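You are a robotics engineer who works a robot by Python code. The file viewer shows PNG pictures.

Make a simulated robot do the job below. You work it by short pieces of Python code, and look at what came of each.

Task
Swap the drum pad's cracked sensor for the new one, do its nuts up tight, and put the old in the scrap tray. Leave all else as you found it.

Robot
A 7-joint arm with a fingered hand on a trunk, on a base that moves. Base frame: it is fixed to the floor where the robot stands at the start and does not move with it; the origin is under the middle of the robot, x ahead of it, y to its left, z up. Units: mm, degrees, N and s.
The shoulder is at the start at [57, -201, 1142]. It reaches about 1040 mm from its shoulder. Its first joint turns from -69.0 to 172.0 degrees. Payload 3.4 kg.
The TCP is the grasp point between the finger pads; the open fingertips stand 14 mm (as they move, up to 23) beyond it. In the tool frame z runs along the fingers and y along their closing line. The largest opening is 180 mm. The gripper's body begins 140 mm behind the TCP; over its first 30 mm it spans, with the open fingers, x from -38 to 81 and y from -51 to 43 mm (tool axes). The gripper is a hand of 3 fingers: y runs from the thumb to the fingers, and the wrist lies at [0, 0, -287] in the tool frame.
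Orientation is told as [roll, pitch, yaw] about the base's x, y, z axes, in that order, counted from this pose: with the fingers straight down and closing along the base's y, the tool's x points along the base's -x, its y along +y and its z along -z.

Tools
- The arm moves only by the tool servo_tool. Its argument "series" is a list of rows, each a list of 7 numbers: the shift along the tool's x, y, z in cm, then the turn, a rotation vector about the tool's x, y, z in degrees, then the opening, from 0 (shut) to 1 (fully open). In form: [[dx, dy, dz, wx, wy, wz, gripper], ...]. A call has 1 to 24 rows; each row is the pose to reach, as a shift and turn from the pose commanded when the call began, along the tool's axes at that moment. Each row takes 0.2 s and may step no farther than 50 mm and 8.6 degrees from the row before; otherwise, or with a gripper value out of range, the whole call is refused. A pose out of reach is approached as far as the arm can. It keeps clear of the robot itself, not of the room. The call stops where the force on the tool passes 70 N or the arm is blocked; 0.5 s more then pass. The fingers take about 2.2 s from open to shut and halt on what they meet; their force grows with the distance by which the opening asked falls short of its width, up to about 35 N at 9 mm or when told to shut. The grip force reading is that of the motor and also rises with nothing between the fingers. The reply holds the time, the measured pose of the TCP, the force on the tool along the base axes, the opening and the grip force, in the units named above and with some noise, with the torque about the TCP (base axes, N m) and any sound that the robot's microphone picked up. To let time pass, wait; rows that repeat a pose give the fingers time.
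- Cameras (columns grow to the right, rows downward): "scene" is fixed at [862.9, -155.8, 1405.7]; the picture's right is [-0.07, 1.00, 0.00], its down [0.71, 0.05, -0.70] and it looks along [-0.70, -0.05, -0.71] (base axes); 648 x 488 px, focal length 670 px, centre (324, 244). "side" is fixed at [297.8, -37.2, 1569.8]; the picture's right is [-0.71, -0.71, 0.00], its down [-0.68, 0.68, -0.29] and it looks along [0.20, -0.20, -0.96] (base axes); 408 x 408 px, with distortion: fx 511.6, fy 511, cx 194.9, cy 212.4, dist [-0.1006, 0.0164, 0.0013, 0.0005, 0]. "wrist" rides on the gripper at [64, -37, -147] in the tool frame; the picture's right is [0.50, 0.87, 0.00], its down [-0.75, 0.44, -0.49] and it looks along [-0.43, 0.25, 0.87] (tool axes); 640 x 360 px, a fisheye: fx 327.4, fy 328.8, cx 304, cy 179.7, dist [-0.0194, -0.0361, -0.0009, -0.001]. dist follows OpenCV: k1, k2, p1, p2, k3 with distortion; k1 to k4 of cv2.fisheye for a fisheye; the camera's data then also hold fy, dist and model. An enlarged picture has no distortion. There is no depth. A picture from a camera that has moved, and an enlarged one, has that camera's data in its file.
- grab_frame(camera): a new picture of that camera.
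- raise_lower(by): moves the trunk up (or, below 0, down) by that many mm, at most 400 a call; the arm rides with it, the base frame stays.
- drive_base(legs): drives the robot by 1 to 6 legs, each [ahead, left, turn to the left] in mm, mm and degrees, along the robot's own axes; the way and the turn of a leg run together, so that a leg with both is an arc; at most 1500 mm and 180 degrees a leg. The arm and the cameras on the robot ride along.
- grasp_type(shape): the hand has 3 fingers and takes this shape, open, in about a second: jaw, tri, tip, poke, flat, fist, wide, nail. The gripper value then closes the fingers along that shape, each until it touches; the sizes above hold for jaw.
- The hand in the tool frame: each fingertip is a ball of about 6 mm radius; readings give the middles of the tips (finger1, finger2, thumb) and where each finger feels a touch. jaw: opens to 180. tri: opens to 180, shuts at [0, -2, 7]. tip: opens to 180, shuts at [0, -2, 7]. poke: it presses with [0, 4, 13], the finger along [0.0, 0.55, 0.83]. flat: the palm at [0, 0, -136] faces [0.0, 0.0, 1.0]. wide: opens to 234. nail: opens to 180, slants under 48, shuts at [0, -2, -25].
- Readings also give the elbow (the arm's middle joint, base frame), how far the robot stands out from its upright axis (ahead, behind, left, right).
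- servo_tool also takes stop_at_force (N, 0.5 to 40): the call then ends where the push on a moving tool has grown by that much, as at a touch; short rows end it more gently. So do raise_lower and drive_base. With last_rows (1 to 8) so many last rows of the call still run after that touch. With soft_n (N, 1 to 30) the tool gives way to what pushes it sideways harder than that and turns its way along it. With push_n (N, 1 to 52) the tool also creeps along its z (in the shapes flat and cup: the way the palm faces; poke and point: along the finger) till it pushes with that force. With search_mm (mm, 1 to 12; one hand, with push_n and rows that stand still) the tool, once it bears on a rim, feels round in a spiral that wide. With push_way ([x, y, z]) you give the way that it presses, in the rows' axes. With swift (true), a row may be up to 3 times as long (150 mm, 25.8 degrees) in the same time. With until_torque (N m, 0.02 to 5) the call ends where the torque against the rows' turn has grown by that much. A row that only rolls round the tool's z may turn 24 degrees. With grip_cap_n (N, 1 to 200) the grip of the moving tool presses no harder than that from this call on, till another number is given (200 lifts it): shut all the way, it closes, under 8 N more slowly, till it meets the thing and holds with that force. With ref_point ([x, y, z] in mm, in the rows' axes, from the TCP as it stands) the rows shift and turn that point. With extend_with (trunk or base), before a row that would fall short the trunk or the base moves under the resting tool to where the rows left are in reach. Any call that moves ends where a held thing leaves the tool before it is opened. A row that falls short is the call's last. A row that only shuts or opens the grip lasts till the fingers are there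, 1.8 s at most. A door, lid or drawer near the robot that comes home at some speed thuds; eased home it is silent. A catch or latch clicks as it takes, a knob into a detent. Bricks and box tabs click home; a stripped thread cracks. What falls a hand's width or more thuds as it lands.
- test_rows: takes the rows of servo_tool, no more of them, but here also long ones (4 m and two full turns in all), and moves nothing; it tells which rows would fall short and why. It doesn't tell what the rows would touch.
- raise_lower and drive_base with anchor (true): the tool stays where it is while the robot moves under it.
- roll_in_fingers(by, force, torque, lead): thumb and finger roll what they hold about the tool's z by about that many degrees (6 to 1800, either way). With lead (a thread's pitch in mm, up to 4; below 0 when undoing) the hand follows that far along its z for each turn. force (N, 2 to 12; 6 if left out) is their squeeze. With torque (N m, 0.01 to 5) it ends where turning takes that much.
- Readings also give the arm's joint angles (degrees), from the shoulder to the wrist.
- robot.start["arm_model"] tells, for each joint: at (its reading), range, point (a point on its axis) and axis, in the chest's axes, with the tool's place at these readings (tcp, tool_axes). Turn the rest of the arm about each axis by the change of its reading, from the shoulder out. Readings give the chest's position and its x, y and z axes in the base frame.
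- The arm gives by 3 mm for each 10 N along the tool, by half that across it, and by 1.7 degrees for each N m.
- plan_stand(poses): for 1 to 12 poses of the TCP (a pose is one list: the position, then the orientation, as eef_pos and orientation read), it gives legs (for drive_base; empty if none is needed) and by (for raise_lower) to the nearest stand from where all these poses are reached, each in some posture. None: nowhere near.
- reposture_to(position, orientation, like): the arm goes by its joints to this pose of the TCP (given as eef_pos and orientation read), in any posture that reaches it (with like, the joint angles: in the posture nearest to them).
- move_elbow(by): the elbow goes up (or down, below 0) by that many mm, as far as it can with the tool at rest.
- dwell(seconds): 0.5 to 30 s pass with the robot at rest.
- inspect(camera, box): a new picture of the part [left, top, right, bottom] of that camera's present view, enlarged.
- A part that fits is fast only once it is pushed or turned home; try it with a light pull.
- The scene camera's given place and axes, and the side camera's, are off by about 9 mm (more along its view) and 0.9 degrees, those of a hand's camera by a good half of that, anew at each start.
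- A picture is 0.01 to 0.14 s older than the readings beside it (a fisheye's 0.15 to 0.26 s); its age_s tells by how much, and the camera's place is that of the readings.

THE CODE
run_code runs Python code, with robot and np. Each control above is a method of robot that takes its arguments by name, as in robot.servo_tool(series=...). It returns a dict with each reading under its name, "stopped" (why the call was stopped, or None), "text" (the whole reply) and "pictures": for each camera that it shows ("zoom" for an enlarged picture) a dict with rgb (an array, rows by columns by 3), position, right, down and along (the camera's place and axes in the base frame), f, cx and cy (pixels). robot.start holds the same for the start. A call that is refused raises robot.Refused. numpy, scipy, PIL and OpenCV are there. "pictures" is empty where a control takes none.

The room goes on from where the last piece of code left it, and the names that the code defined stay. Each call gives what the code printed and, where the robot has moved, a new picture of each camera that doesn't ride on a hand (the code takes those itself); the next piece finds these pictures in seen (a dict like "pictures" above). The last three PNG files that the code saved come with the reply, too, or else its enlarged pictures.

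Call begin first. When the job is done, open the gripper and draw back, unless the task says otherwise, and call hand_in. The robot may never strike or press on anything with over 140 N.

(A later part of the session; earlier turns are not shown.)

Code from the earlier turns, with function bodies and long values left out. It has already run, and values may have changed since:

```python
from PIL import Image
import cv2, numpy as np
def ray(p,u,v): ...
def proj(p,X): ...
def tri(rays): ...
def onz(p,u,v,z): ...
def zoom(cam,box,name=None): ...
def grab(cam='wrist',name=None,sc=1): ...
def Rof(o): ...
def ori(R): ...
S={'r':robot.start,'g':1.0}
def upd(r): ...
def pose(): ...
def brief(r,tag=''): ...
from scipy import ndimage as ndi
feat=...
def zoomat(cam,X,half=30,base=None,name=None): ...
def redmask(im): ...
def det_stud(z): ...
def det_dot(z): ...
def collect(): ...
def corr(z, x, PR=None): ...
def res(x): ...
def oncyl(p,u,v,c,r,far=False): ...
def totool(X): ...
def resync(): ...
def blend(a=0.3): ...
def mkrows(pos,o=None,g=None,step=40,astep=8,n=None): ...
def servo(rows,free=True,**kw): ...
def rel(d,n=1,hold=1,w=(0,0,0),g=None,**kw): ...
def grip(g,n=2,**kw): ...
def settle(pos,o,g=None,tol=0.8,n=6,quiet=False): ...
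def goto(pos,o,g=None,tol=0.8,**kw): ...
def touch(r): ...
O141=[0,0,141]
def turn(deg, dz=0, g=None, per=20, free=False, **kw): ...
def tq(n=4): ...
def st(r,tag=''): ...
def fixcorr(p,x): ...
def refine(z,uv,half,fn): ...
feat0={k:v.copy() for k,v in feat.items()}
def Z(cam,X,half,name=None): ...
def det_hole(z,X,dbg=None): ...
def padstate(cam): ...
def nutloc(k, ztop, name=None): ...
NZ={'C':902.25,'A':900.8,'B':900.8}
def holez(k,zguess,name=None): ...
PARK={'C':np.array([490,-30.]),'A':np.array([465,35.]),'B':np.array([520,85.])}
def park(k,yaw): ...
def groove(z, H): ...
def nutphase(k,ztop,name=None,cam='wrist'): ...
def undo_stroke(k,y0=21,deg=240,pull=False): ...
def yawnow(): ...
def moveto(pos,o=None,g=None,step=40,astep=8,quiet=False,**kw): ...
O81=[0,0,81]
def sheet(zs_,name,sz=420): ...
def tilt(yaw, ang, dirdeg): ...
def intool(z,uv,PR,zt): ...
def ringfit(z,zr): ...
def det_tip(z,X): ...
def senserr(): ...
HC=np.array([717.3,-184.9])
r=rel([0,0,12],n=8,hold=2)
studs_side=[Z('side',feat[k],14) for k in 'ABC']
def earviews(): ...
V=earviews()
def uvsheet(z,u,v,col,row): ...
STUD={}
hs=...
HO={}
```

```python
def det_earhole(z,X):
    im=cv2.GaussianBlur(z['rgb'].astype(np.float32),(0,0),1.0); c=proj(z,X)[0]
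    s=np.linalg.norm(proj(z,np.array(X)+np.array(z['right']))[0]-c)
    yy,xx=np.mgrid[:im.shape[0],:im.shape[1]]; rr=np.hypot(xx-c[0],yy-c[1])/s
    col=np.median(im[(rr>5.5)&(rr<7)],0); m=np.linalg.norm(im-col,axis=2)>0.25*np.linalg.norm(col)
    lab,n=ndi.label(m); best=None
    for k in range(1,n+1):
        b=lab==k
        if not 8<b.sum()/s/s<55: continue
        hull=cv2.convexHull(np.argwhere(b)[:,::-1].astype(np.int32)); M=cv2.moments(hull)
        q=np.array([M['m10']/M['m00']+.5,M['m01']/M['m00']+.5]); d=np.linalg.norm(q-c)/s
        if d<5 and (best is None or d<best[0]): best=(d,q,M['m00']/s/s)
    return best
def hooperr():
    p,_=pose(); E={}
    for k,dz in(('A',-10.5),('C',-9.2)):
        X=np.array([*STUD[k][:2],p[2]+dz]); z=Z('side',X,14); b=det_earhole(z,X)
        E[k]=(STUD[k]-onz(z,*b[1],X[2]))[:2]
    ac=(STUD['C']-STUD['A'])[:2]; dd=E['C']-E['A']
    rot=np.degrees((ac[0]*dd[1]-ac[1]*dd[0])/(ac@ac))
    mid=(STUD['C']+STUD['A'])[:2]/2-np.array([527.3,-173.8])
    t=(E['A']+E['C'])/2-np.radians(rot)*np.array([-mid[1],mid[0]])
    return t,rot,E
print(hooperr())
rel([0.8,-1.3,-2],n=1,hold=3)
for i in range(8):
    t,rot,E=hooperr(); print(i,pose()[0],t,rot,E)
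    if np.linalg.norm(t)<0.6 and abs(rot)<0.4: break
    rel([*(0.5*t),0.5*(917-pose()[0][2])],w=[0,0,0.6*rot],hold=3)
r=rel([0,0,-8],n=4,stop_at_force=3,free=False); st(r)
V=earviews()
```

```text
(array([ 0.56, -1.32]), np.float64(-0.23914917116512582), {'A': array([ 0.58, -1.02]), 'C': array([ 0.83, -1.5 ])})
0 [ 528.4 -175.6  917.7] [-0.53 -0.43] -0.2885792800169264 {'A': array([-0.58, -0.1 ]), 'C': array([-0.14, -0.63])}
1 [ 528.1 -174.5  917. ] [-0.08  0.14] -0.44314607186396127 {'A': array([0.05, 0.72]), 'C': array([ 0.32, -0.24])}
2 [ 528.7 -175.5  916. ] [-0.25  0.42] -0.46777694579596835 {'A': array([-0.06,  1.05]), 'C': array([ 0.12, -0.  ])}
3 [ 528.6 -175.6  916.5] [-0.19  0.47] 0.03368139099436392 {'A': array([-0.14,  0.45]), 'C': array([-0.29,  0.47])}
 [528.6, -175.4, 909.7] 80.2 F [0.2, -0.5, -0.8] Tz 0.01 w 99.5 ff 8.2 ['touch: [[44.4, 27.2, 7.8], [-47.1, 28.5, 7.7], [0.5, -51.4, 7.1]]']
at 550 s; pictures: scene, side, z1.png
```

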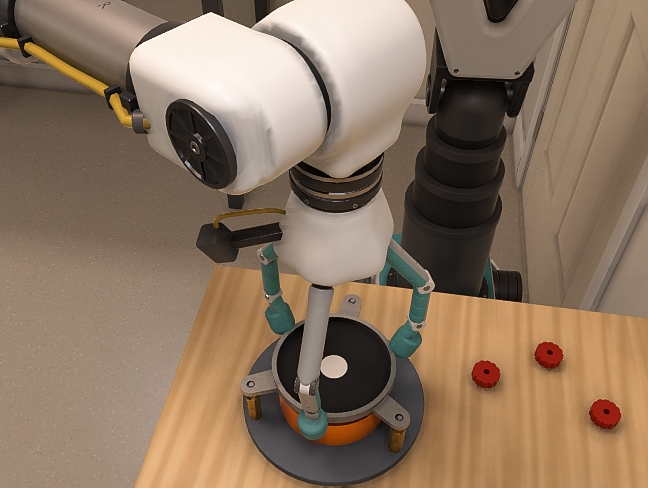

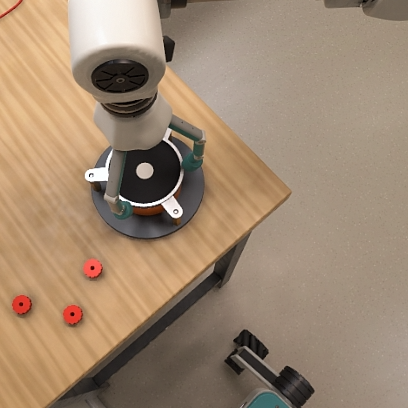

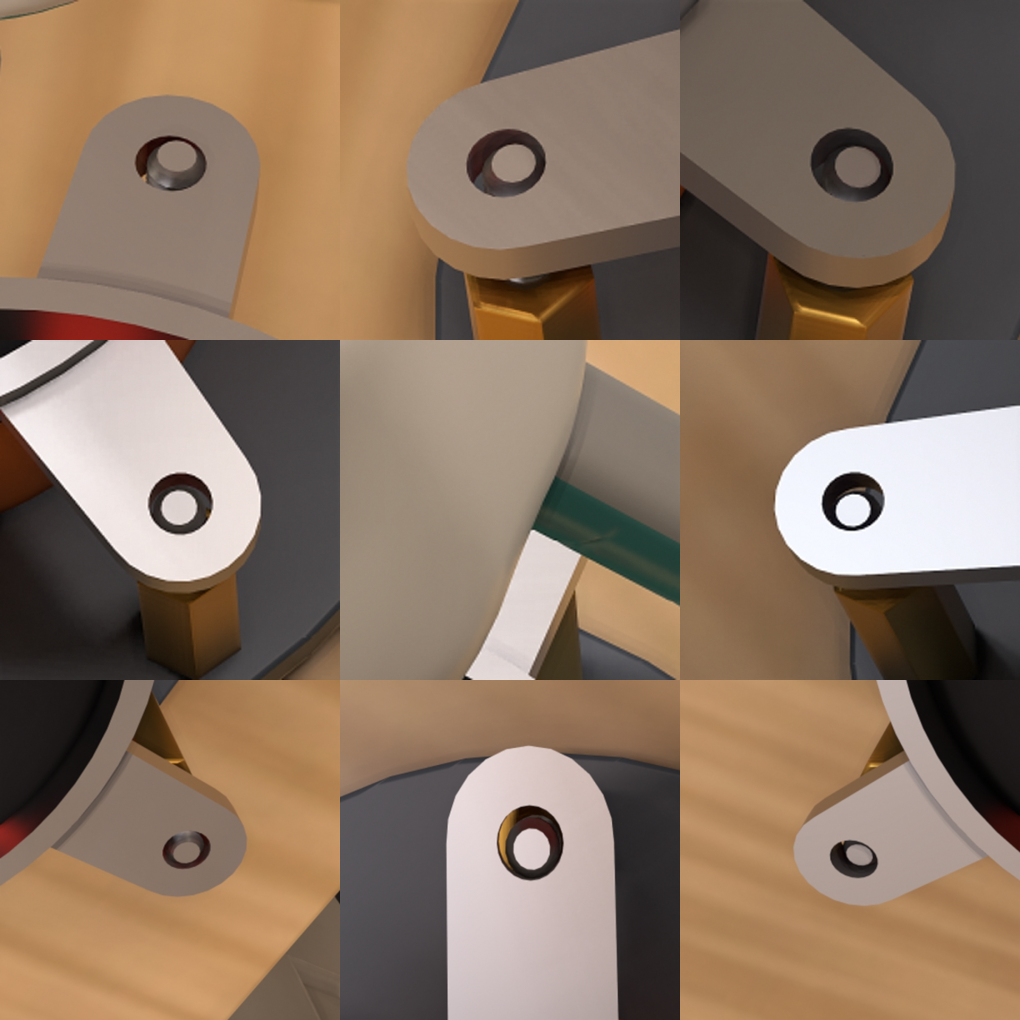

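```python
r=rel([0,0.4,-14],n=14,stop_at_force=3.5,free=False); st(r)
if r['eef_pos'][2]<900:
    st(grip(0.68)); rel([0,0,45],n=5)
    moveto([500,-40,950],O141,g=0.2,step=25); upd(robot.dwell(seconds=0.5))
    za=[Z('scene',feat[k]-[0,0,8],25) for k in 'ABC']; sheet(za,'z1.png',320)
    z=Z('scene',feat['O'],110,'z2.png')
    print(padstate('scene'))
```

```text
[528.4, -174.8, 897.7] 80.2 F [0.7, 0.0, 1.8] Tz 0.01 w 99.9 ff 7.9 ['touch: [[44.8, 26.6, 6.6], [-46.8, 28.8, 7.0], [0.1, -52.2, 7.4]]'] stopped in row 14: the force on the tool changed by as much as was asked; the commanded pose now lies on the row's line, as far along as the tool got
 [528.4, -174.9, 897.2] 80.3 F [0.1, -0.4, -0.3] Tz -0.01 w 121.5 ff 0.0 [] 
 t 558.8 pos [500.4, -39.2, 949.9] ori [0.1, 0.3, 141.0] F [0.6, 0.3, 0.2] T [0.0, 0.01, -0.01] w 35.2 ff 0.0 stop None
{'O': array([ 527.03, -172.92,  884.6 ])}
at 559 s; pictures: scene, side, z1.png, z2.png
```

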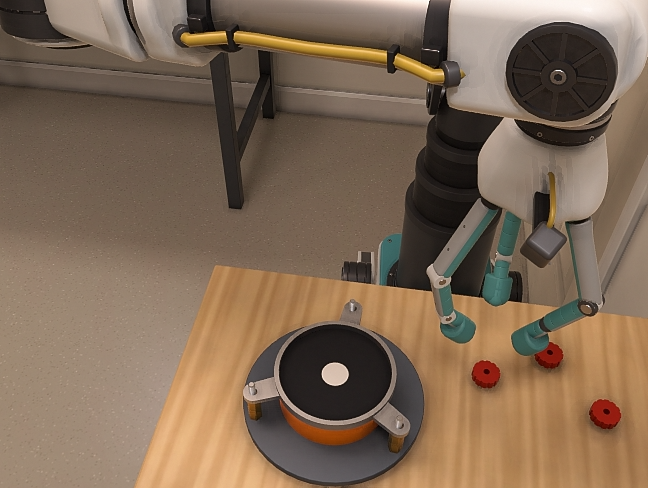

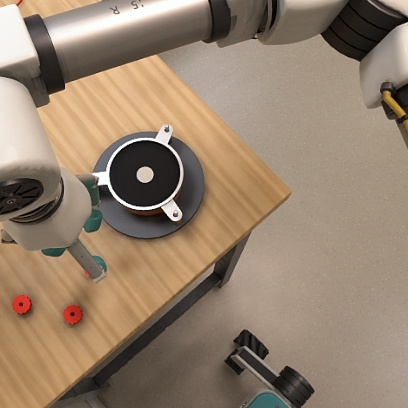

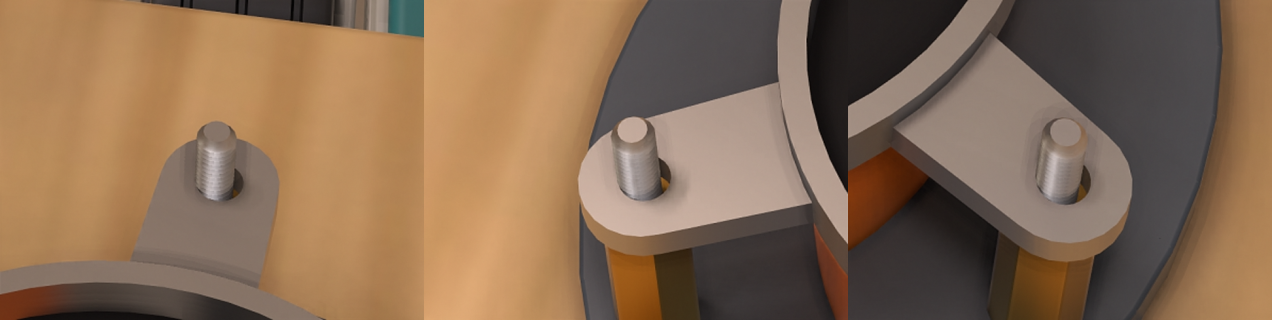

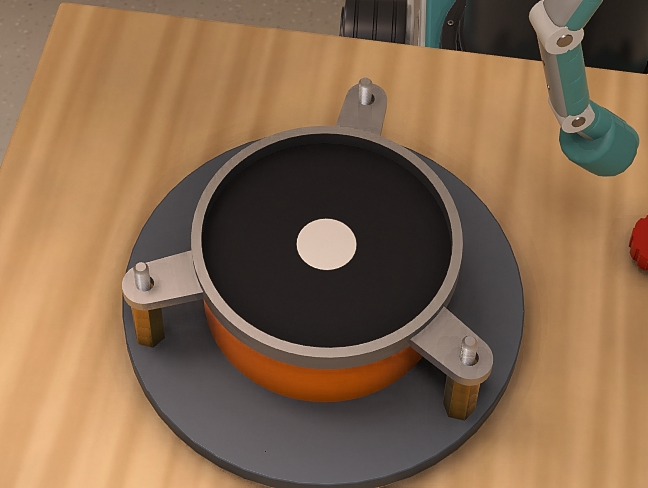

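```python
O261=[0,0,261]
def pick(k):
    P=PARK[k]
    moveto([*P,930],O261,g=0.2,step=25,quiet=True)
    moveto([*P,880],O261,step=20,quiet=True); upd(robot.dwell(seconds=0.5))
    X=np.array([*P,852.3]); z=Z('wrist',X,45); H=onz(z,*det_hole(z,X),852.3); print('nut at',H)
    goto([*H[:2],866],O261,step=5,tol=1.0)
    r=moveto([*H[:2],857],O261,step=2,stop_at_force=4,quiet=True); settle([*H[:2],857],O261,tol=0.9)
    r=grip(0,grip_cap_n=5); st(r,'shut'); r=upd(robot.dwell(seconds=0.6))
    off=pose()[0][2]-852.3
    r=rel([0,0,20],n=6); moveto([*P,945],O261,step=20,quiet=True); st(S['r']); return off
def nuterr(k,off,save=False):
    p,_=pose(); X=np.array([p[0],p[1],p[2]-off]); out={}
    for cam,h in(('scene',28),('side',18),('wrist',45)):
        z=Z(cam,X,h,{'scene':'z1.png','side':'z2.png','wrist':'z3.png'}[cam] if save else None)
        try: d=det_hole(z,X)
        except Exception: d=None
        if d is not None: out[cam]=(STUD[k]-onz(z,*d,X[2]))[:2]
    return out
off=pick('C'); print(off)
moveto([*STUD['C'][:2],945],O261,step=20)
goto([*STUD['C'][:2],915+off],O261,step=5)
print(nuterr('C',off,True))
```

```text
nut at [491.43 -30.2  852.3 ]
settled 5 t 570.3 pos [490.9, -28.7, 866.2] ori [0.0, -0.1, -98.8] F [1.1, -0.7, 0.9] T [-0.01, 0.0, 0.02] w 35.2 ff 0.2 stop None
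settled 1 t 572.5 pos [491.9, -30.0, 857.1] ori [0.1, -0.2, -98.9] F [-1.0, -0.4, -0.7] T [-0.02, 0.01, 0.03] w 35.2 ff 0.1 stop None
shut [491.8, -29.8, 856.6] -98.9 F [0.8, -0.4, 0.3] Tz 0.0 w 22.0 ff 5.2 ['touch: [[11.9, 6.1, 6.2], [-11.2, 7.1, 6.6], [-0.4, -11.2, 7.4]]'] 
 [489.6, -27.9, 944.0] -98.9 F [-0.7, 0.2, -0.5] Tz 0.01 w 21.0 ff 5.1 ['touch: [[10.3, 6.7, 6.9], [-12.4, 7.3, 7.0], [-0.5, -11.0, 6.9]]'] 
4.800000000000068
 t 579.2 pos [574.4, -116.9, 945.4] ori [0.0, -0.1, -98.8] F [-0.1, 0.0, -1.0] T [-0.01, -0.02, 0.0] w 20.9 ff 5.0 stop None
settled 0 t 580.8 pos [575.1, -116.6, 920.0] ori [0.2, -0.1, -98.9] F [0.4, 0.7, 0.2] T [0.0, 0.02, 0.02] w 21.2 ff 5.1 stop None
{'scene': array([-2.92,  1.25]), 'wrist': array([-3.13, -0.06])}
at 581 s; pictures: scene, side, z1.png, z2.png, z3.png
```

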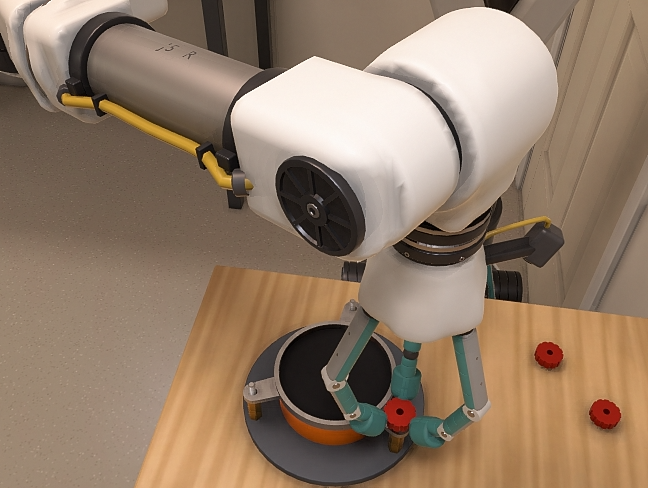

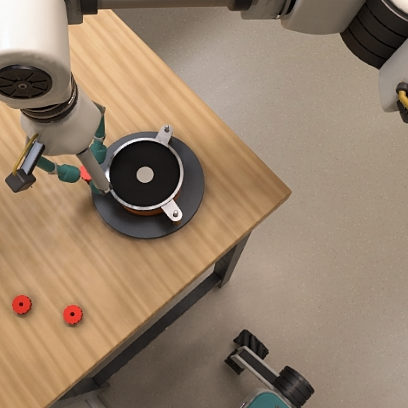

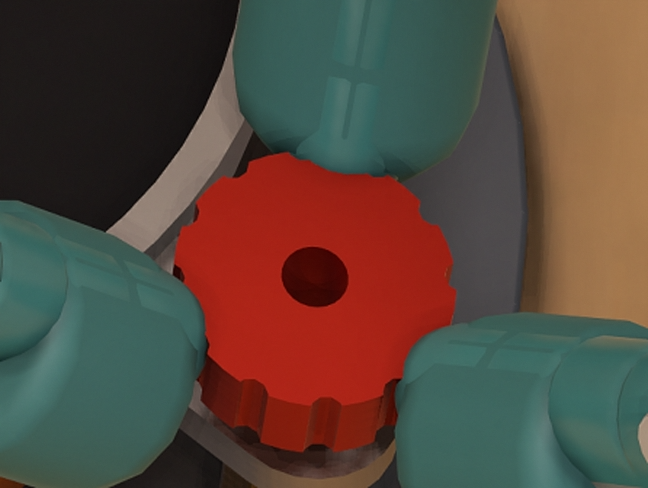

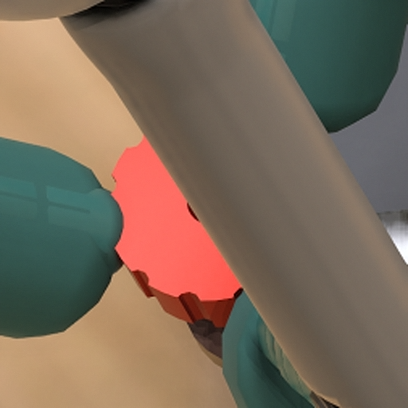

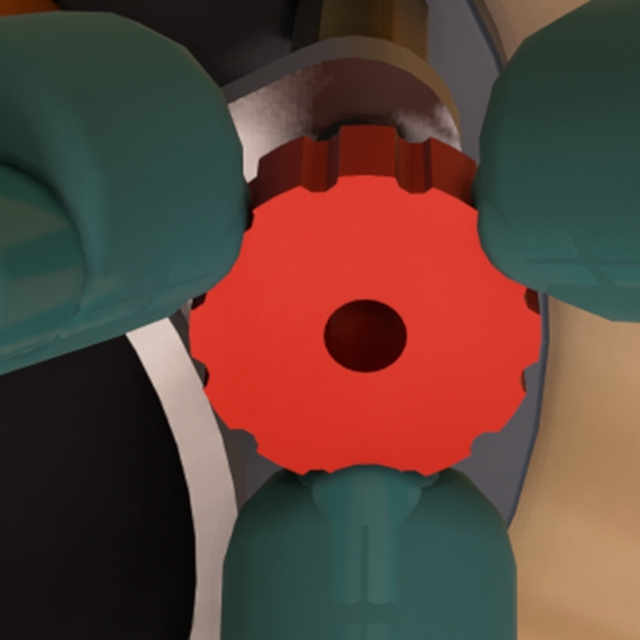

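```python
def center(k,off,ztop=914.3,tol=0.5,n=10):
    for i in range(n):
        E=nuterr(k,off); p,_=pose(); print(i,p,E)
        e=E['scene'] if 'scene' in E else E['wrist']
        if np.linalg.norm(e)<tol and abs(p[2]-off-ztop)<1.2: return True
        g=0.9 if np.linalg.norm(e)>2.2 else 0.5
        rel([*(g*e),0.5*(ztop+off-p[2])],hold=3,free=False)
    return False
center('C',off)
r=rel([0,0,-7],n=4,stop_at_force=2.8,free=False); st(r)
print(nuterr('C',off,True))
```

```text
0 [ 575.1 -116.6  920. ] {'scene': array([-2.92,  1.25]), 'wrist': array([-3.13, -0.06])}
1 [ 573.  -115.4  919. ] {'scene': array([ 0.79, -0.49]), 'wrist': array([ 0.6 , -1.16])}
2 [ 573.  -115.4  918.6] {'scene': array([ 1.2, -0.2]), 'wrist': array([ 0.93, -0.7 ])}
3 [ 572.1 -115.3  918.1] {'scene': array([ 0.54, -0.14]), 'wrist': array([-0.03, -0.48])}
4 [ 574.4 -115.8  919.6] {'scene': array([-0.62, -0.7 ]), 'wrist': array([-0.1 , -1.18])}
5 [ 573.8 -114.8  920. ] {'scene': array([-0.03, -0.55]), 'wrist': array([ 0.09, -1.44])}
6 [ 573.8 -114.9  919.5] {'scene': array([ 0.01, -0.48]), 'wrist': array([ 0.02, -1.38])}
 [573.4, -116.0, 913.5] -98.9 F [-0.4, 0.0, -0.1] Tz 0.02 w 22.3 ff 5.2 ['touch: [[11.0, 6.2, 7.0], [-10.8, 6.8, 7.5], [0.2, -12.5, 7.0]]'] 
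{'scene': array([-0.54,  0.04]), 'wrist': array([ 0.52, -2.72])}
at 586 s; pictures: scene, side, z1.png, z2.png, z3.png
```

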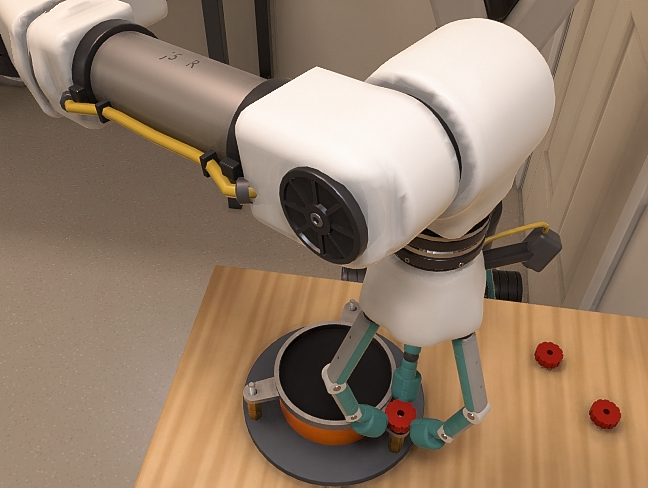

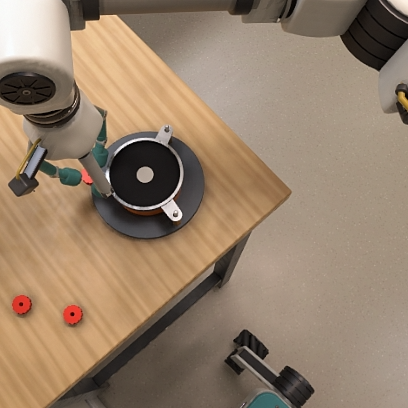

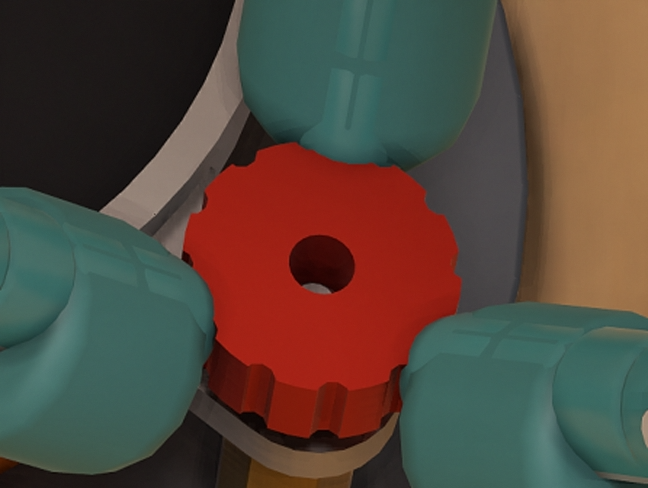

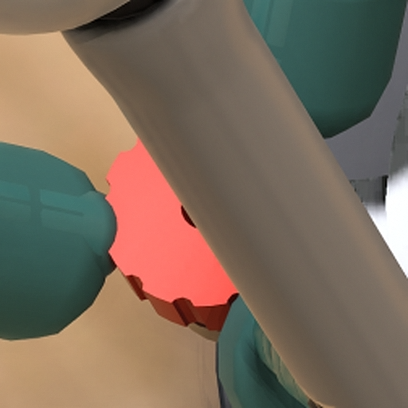

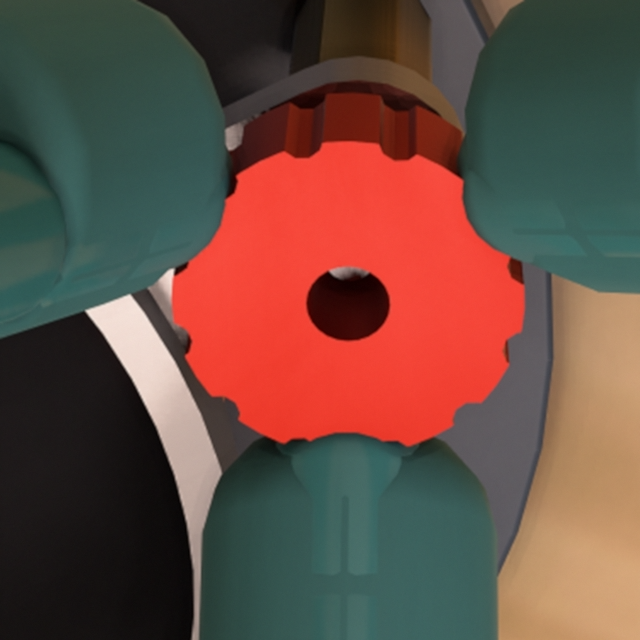

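```python
r=rel([0,0,-7],n=9,stop_at_force=2.8,free=False); st(r)
feat['C'][:2]=STUD['C'][:2]; feat['A'][:2]=STUD['A'][:2]; feat['B'][:2]=STUD['B'][:2]
def nutz(k,zg,name=None):
    X=np.array([*STUD[k][:2],zg]); out={}
    for cam,h in(('scene',28),):
        z=Z(cam,X,h,name)
        try: d=det_hole(z,X)
        except Exception: d=None
        if d is not None:
            Q,e=tri([ray(z,*d),(X,np.array([0,0,1.]))]); out[cam]=(round(Q[2],2),e[0]*2)
    return out
print(nutz('C',904,'z1.png'))
for i in range(4):
    r=turn(-60,dz=-60/360-0.1); st(r,'turn')
print(nutz('C',903.5,'z2.png'))
z=Z('wrist',feat['C'],45,'z3.png')
```

```text
[573.9, -117.0, 909.1] -98.7 F [-0.9, 1.3, 1.3] Tz 0.03 w 21.7 ff 5.7 ['touch: [[10.9, 6.0, 6.7], [-11.1, 7.4, 7.3], [0.2, -12.0, 7.5]]'] stopped in row 8: the force on the tool changed by as much as was asked; the commanded pose now lies on the row's line, as far along as the tool got
{'scene': (np.float64(904.52), 0.0)}
turn [574.2, -117.0, 909.1] -159.2 F [0.3, 0.7, 1.4] Tz 0.03 w 21.7 ff 4.7 ['touch: [[10.6, 6.4, 7.4], [-10.9, 6.6, 7.4], [-0.5, -11.8, 6.8]]'] 
turn [574.4, -116.6, 908.8] 140.9 F [2.2, 0.1, 3.4] Tz 0.02 w 20.4 ff 5.1 ['touch: [[10.5, 6.6, 7.1], [-12.1, 5.5, 7.3], [0.5, -12.2, 6.4]]'] 
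turn [573.6, -117.1, 908.5] 80.6 F [1.1, -1.0, 3.2] Tz 0.06 w 20.6 ff 4.9 ['touch: [[11.7, 6.5, 6.9], [-12.4, 5.5, 7.0], [-0.8, -11.4, 7.4]]'] 
turn [573.2, -116.9, 908.5] 20.7 F [0.2, -0.2, 1.5] Tz 0.05 w 20.9 ff 4.6 ['touch: [[10.2, 6.4, 7.8], [-10.9, 6.4, 6.1], [0.2, -12.0, 7.2]]'] 
{'scene': (np.float64(903.87), 0.0)}
at 593 s; pictures: scene, side, z1.png, z2.png, z3.png
```

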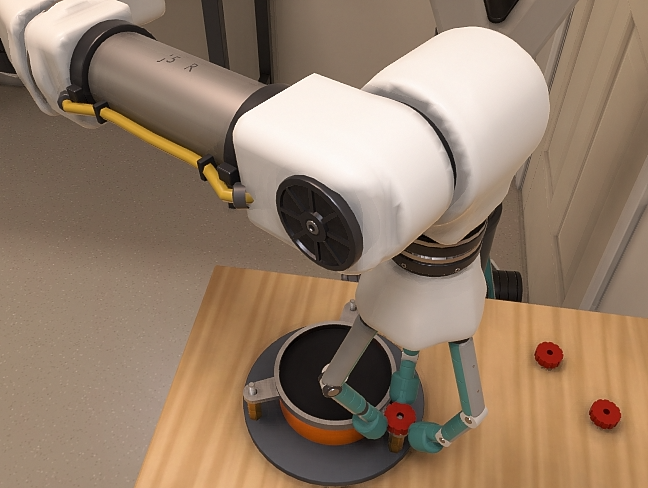

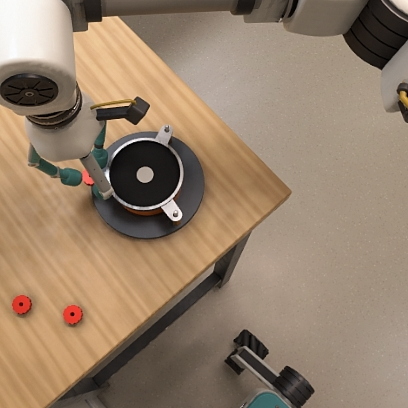

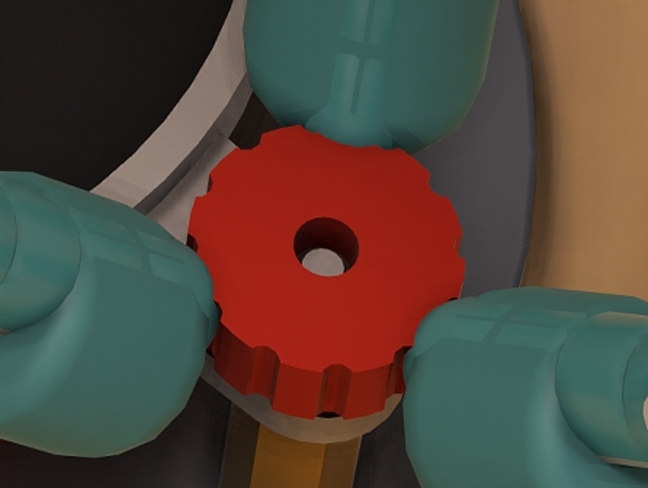

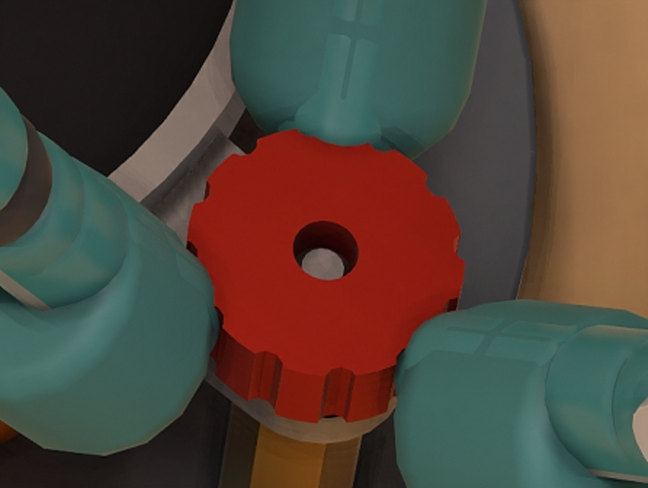

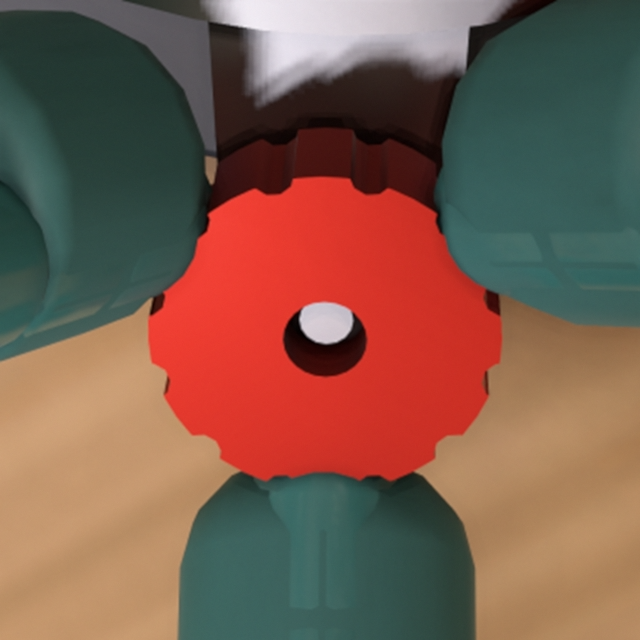

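```python
def do_stroke(k,deg=240,y0=261,cap=5):
    P=STUD[k]; zt=max(908.8,NZ[k]+5.0)
    grip(0.19)
    if pose()[0][2]<908.3: moveto([P[0],P[1],zt+.5],quiet=True)
    turn(y0-yawnow(),free=True)
    settle([P[0],P[1],zt],[0,0,y0],g=0.19,tol=1.0,quiet=True)
    grip(0,grip_cap_n=cap)
    r=turn(-deg,dz=-deg/360*0.5,per=15); st(r,'turn')
    NZ[k]-=deg/360
    print('  exp',round(NZ[k],2),nutz(k,NZ[k]),nutloc(k,NZ[k])[2],nutphase(k,NZ[k]))
NZ['C']=903.7
for i in range(3): do_stroke('C')
z=Z('scene',feat['C'],28,'z1.png');z=Z('wrist',feat['C'],45,'z2.png')
```

```text
turn [574.6, -117.1, 907.8] 21.0 F [-0.4, -1.6, 0.4] Tz 0.03 w 20.7 ff 5.2 ['touch: [[10.7, 7.0, 7.1], [-11.1, 6.3, 6.7], [0.7, -12.1, 7.8]]'] 
  exp 903.03 {'scene': (np.float64(903.18), 0.0)} 902.4555240016884 (7.9, 15.0)
turn [575.6, -116.8, 906.9] 20.9 F [0.7, -0.6, 0.6] Tz 0.02 w 20.3 ff 3.9 ['touch: [[12.1, 7.1, 7.1], [-9.9, 6.9, 7.8], [-0.2, -12.1, 6.8]]'] 
  exp 902.37 {'scene': (np.float64(902.58), 0.0)} 901.9266324534902 (10.3, 15.6)
turn [575.2, -116.2, 907.4] 21.0 F [-0.8, 0.4, 0.7] Tz 0.02 w 20.7 ff 3.5 ['touch: [[10.9, 7.1, 7.7], [-10.7, 5.6, 6.5], [-0.2, -13.7, 8.1]]'] 
  exp 901.7 {'scene': (np.float64(901.9), 0.0)} 901.280996368294 (11.2, 13.5)
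at 630 s; pictures: scene, side, z1.png, z2.png
```

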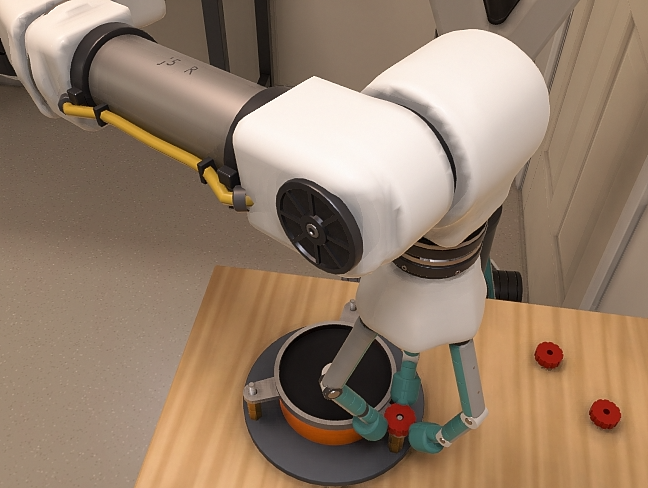

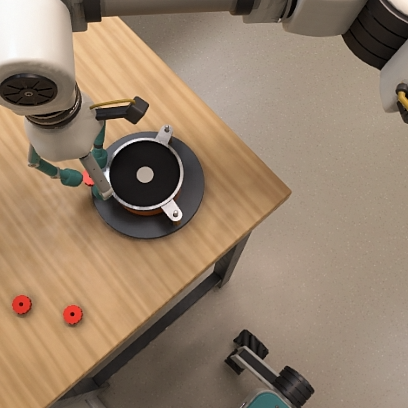

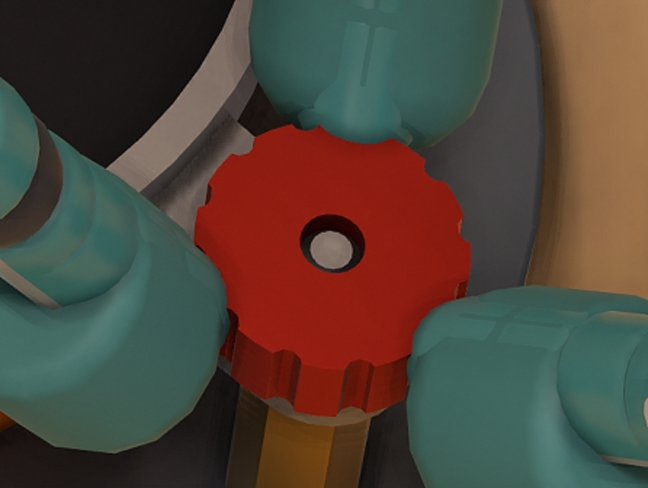

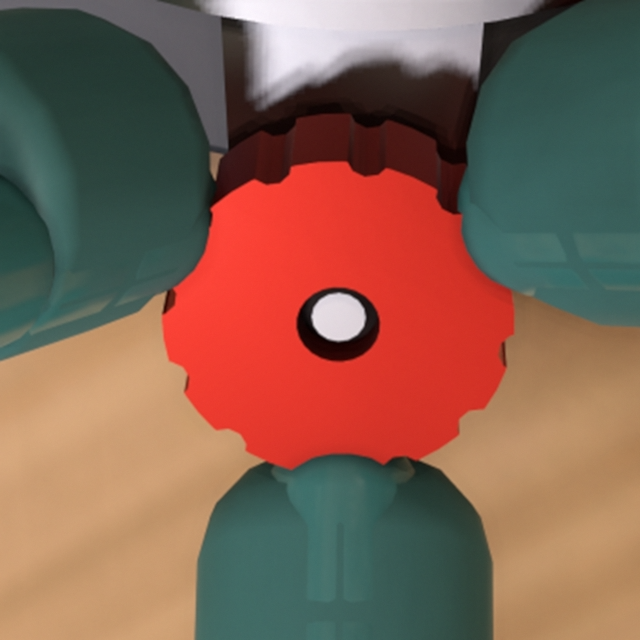

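```python
NZ['C']=901.3
grip(0.2); rel([0,0,35],n=4)
off=pick('A'); print(off)
moveto([*STUD['A'][:2],945],O261,step=20)
goto([*STUD['A'][:2],915.5+off],O261,step=5)
ok=center('A',off); print(ok)
if ok:
    r=rel([0,0,-7],n=4,stop_at_force=2.8,free=False); st(r)
print(nuterr('A',off,True))
```

```text
nut at [463.77  34.81 852.3 ]
settled 1 t 643.2 pos [463.0, 34.4, 865.5] ori [0.0, 0.1, -99.0] F [0.4, -0.1, -0.8] T [-0.01, 0.02, -0.01] w 36.3 ff 0.1 stop None
settled 1 t 645.3 pos [464.2, 34.9, 857.9] ori [-0.1, 0.1, -99.0] F [-0.3, 0.8, -0.7] T [-0.02, 0.02, 0.01] w 36.3 ff 0.1 stop None
shut [464.1, 35.1, 857.6] -99.0 F [-0.2, 0.1, 1.4] Tz 0.03 w 22.1 ff 5.4 ['touch: [[11.8, 6.3, 6.8], [-9.9, 6.7, 7.5], [0.8, -13.7, 7.3]]'] 
 [465.3, 35.2, 943.8] -99.1 F [0.7, 0.9, 0.4] Tz -0.01 w 23.4 ff 4.9 ['touch: [[10.6, 4.4, 6.8], [-10.4, 6.0, 6.6], [0.2, -14.0, 6.9]]'] 
5.2000000000000455
 t 652.7 pos [453.7, -161.3, 946.1] ori [0.1, -0.2, -99.1] F [0.6, -0.5, -0.4] T [0.03, 0.01, 0.01] w 22.9 ff 5.3 stop None
settled 5 t 658.3 pos [454.2, -162.0, 920.8] ori [0.2, 0.2, -99.2] F [0.4, 0.8, -0.2] T [-0.02, -0.01, -0.02] w 22.8 ff 5.5 stop None
0 [ 454.2 -162.   920.8] {'scene': array([ 1.21, -0.35]), 'side': array([ 1.03, -0.15]), 'wrist': array([ 0.47, -0.49])}
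1 [ 454.1 -162.   920.7] {'scene': array([ 1.22, -0.48]), 'side': array([ 1.24, -0.36]), 'wrist': array([ 0.73, -0.66])}
2 [ 453.9 -160.6  919.7] {'scene': array([ 0.04, -0.39]), 'side': array([ 0.23, -0.28]), 'wrist': array([-0.42, -0.9 ])}
True
 [455.1, -161.8, 913.0] -99.2 F [-0.2, -0.2, -0.4] Tz 0.0 w 22.9 ff 4.8 ['touch: [[11.0, 5.1, 6.9], [-9.0, 6.0, 6.5], [-0.2, -13.6, 7.1]]'] 
{'scene': array([ 0.84, -0.8 ]), 'side': array([ 0.75, -0.65]), 'wrist': array([ 0.15, -1.01])}
at 661 s; pictures: scene, side, z1.png, z2.png, z3.png
```

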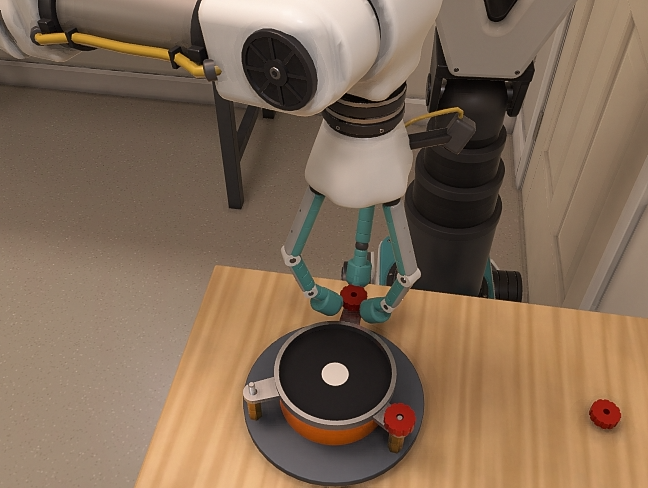

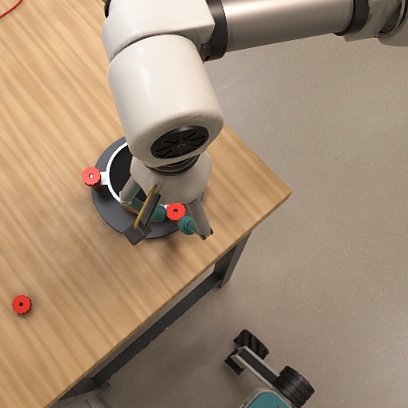

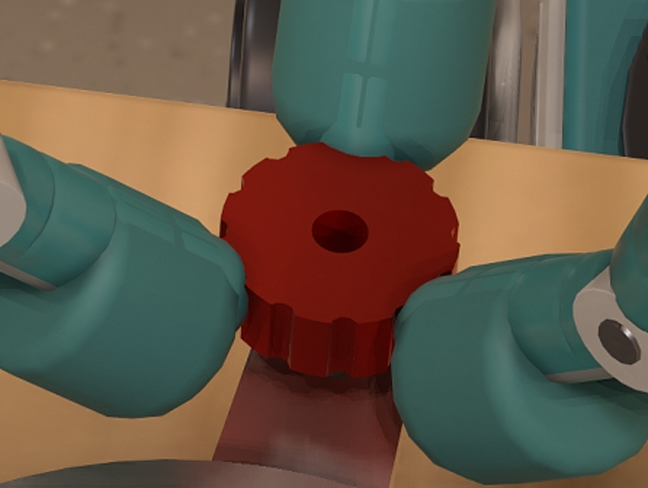

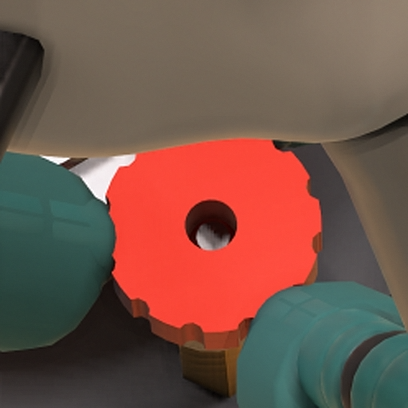

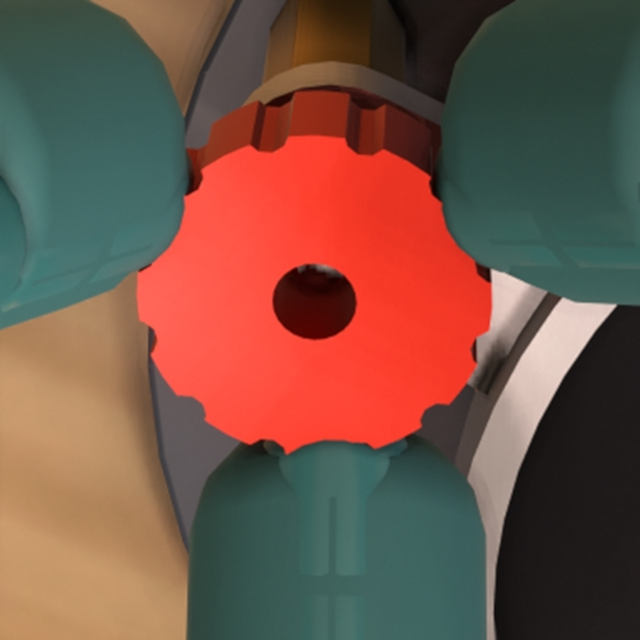

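```python
r=rel([0,0,-7],n=9,stop_at_force=2.8,free=False); st(r)
print(nutz('A',904,'z1.png'),nutloc('A',904))
for i in range(4):
    r=turn(-60,dz=-60/360-0.1); st(r,'turn')
print(nutz('A',903.5,'z2.png'),nutloc('A',903.5))
z=Z('wrist',feat['A'],45,'z3.png')
print(padstate('scene'),padstate('side'))
```

```text
[455.2, -160.9, 907.3] -99.2 F [0.4, 0.7, 1.9] Tz 0.0 w 23.6 ff 4.9 ['touch: [[10.9, 5.9, 7.5], [-10.9, 6.1, 6.4], [-0.3, -13.8, 7.3]]'] stopped in row 9: the force on the tool changed by as much as was asked; the commanded pose now lies on the row's line, as far along as the tool got
{'scene': (np.float64(903.69), 0.0)} (array([ 454.06, -161.03,  904.  ]), array([ 454.15, -161.43,  900.1 ]), np.float64(903.2227160431082))
turn [454.7, -162.2, 908.5] -159.4 F [-2.3, -1.6, 1.1] Tz 0.02 w 23.6 ff 4.7 ['touch: [[10.8, 5.1, 7.1], [-9.5, 5.8, 7.4], [0.0, -13.7, 6.4]]'] 
turn [454.4, -161.8, 908.1] 140.9 F [-3.0, 0.9, 2.0] Tz 0.03 w 23.9 ff 5.1 ['touch: [[10.3, 6.3, 6.8], [-11.3, 7.6, 7.7], [-0.2, -12.5, 6.2]]'] 
turn [453.6, -161.3, 907.8] 80.8 F [-3.2, 0.7, 1.3] Tz 0.02 w 24.4 ff 5.3 ['touch: [[11.8, 6.4, 7.4], [-11.0, 6.8, 7.2], [-0.2, -12.9, 7.0]]'] 
turn [453.8, -161.0, 908.0] 20.6 F [-2.0, 0.8, 2.0] Tz 0.01 w 23.8 ff 4.9 ['touch: [[11.5, 6.8, 7.6], [-9.7, 7.2, 6.8], [-0.4, -12.8, 6.5]]'] 
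{'scene': (np.float64(903.01), 0.0)} (array([ 452.26, -161.52,  903.5 ]), array([ 452.46, -161.25,  900.1 ]), np.float64(902.8743988062563))
{'A': array([ 453.24, -161.35,  900.  ]), 'C': array([ 574.61, -116.56,  900.38]), 'O': array([ 527.04, -172.93,  884.6 ])} {'A': array([ 453.81, -161.42,  900.  ]), 'C': array([ 574.51, -116.49,  900.38])}
at 668 s; pictures: scene, side, z1.png, z2.png, z3.png
```

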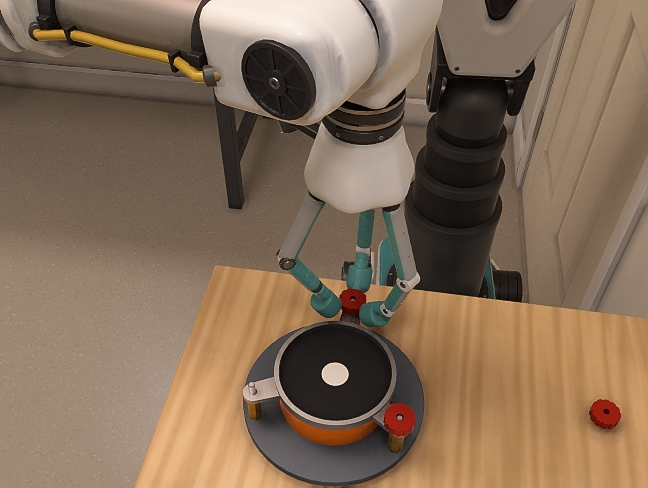

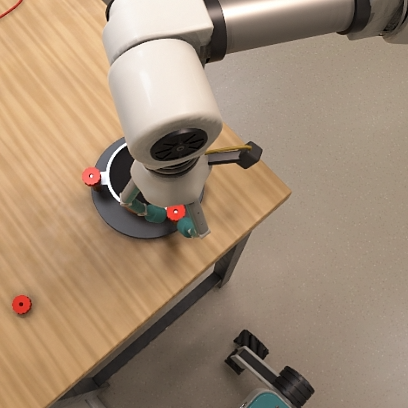

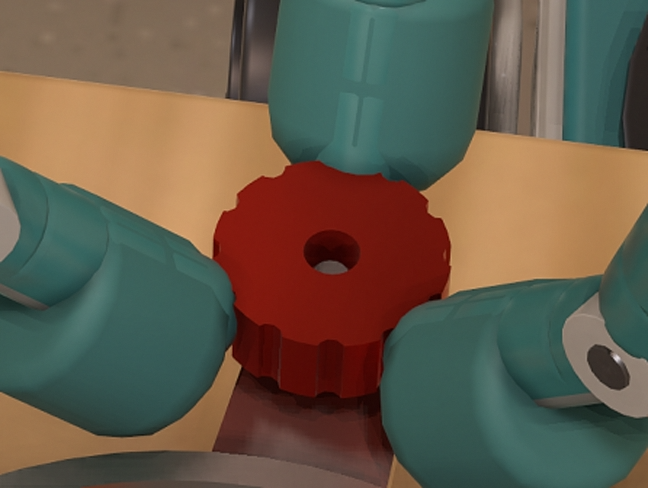

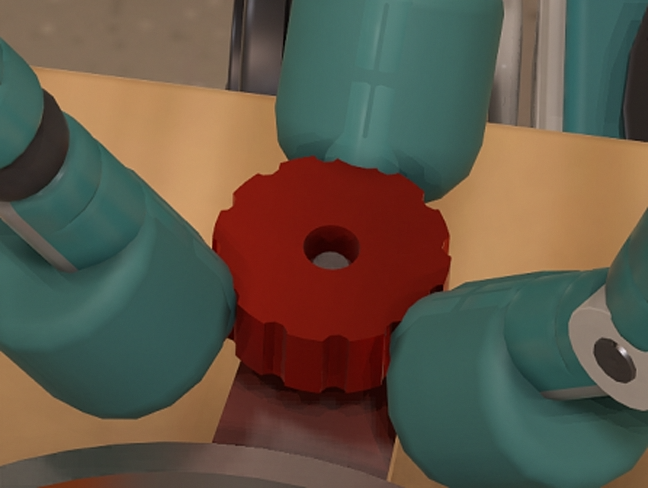

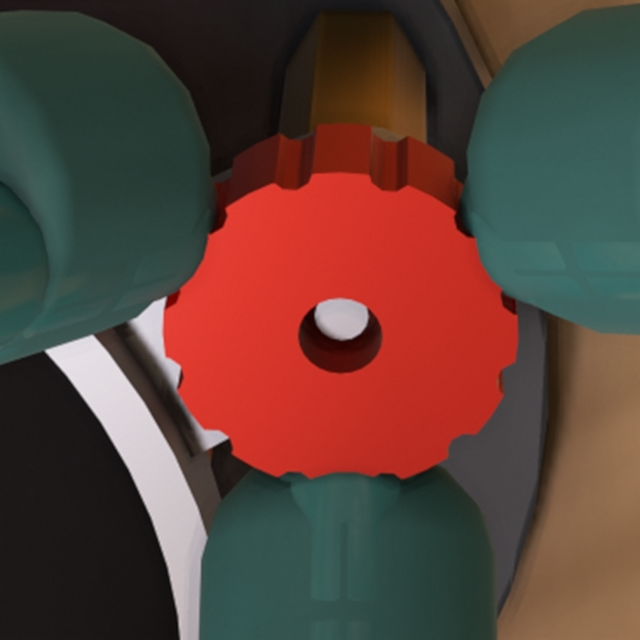

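```python
NZ['A']=903.25
for i in range(3): do_stroke('A')
grip(0.2); rel([0,0,35],n=4)
off=pick('B'); print(off)
moveto([*STUD['B'][:2],945],O261,step=20)
goto([*STUD['B'][:2],915.5+off],O261,step=5)
ok=center('B',off); print(ok)
if ok:
    r=rel([0,0,-7],n=4,stop_at_force=2.8,free=False); st(r)
print(nuterr('B',off,True))
```

```text
turn [453.7, -162.1, 909.5] 20.9 F [2.0, 1.1, 0.2] Tz 0.03 w 22.5 ff 3.3 ['touch: [[11.5, 7.0, 8.3], [-11.6, 5.6, 7.0], [0.9, -12.1, 7.0]]'] 
  exp 902.58 {'scene': (np.float64(902.4), 0.0)} 902.4448602365027 (6.7, 16.7)
turn [453.8, -162.3, 909.0] 21.0 F [1.9, 1.9, -0.1] Tz 0.01 w 21.3 ff 5.0 ['touch: [[10.2, 7.2, 7.0], [-11.6, 6.0, 7.3], [0.6, -11.5, 7.5]]'] 
  exp 901.92 {'scene': (np.float64(901.76), 0.0)} 901.9482342364104 (7.8, 17.2)
turn [454.3, -161.1, 908.6] 21.1 F [1.8, 0.6, 0.4] Tz 0.04 w 22.2 ff 3.3 ['touch: [[10.4, 6.8, 7.0], [-10.9, 6.1, 6.1], [-0.3, -12.9, 7.6]]'] 
  exp 901.25 {'scene': (np.float64(901.15), 0.0)} 901.3027982682141 (9.1, 15.4)
nut at [526.12  75.98 852.3 ]
settled 0 t 711.3 pos [525.8, 75.8, 866.1] ori [-0.1, 0.1, -98.8] F [-0.9, -0.6, -0.1] T [0.02, 0.02, -0.04] w 35.7 ff 0.0 stop None
settled 2 t 714.6 pos [526.0, 76.6, 856.1] ori [-0.1, 0.1, -98.8] F [-0.9, 0.1, 0.6] T [0.02, -0.01, 0.04] w 35.7 ff 0.0 stop None
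shut [525.7, 76.7, 856.2] -98.8 F [-0.9, -0.6, -0.3] Tz 0.0 w 22.4 ff 5.2 ['touch: [[10.7, 6.4, 6.9], [-10.5, 7.3, 6.7], [-0.6, -11.8, 6.7]]'] 
 [525.3, 75.1, 943.4] -98.7 F [-0.6, -0.2, 0.5] Tz -0.02 w 22.3 ff 5.4 ['touch: [[10.9, 6.4, 6.5], [-11.4, 7.5, 7.6], [0.1, -13.1, 7.0]]'] 
4.0
 t 723.1 pos [549.7, -244.9, 944.9] ori [0.0, -0.2, -99.2] F [-0.4, 0.0, -0.5] T [0.0, 0.0, -0.01] w 22.6 ff 4.9 stop None
settled 3 t 727.0 pos [553.3, -243.3, 920.0] ori [0.4, -0.1, -99.2] F [-0.4, -0.6, 0.4] T [0.05, -0.02, 0.02] w 22.5 ff 5.1 stop None
0 [ 553.3 -243.3  920. ] {'scene': array([0.35, 0.91]), 'side': array([0.01, 1.1 ]), 'wrist': array([ 0.61, -0.94])}
1 [ 553.4 -242.7  918.7] {'scene': array([-0.42,  0.06]), 'side': array([-0.86,  0.24]), 'wrist': array([-1.27, -1.59])}
True
 [553.1, -242.8, 911.8] -99.2 F [-0.1, 0.6, -0.3] Tz 0.02 w 23.0 ff 5.1 ['touch: [[9.4, 5.7, 7.2], [-11.1, 7.9, 6.9], [0.0, -12.7, 6.6]]'] 
{'scene': array([0.43, 0.55]), 'side': array([-0.58,  0.81]), 'wrist': array([-0.17, -0.37])}
at 729 s; pictures: scene, side, z1.png, z2.png, z3.png
```

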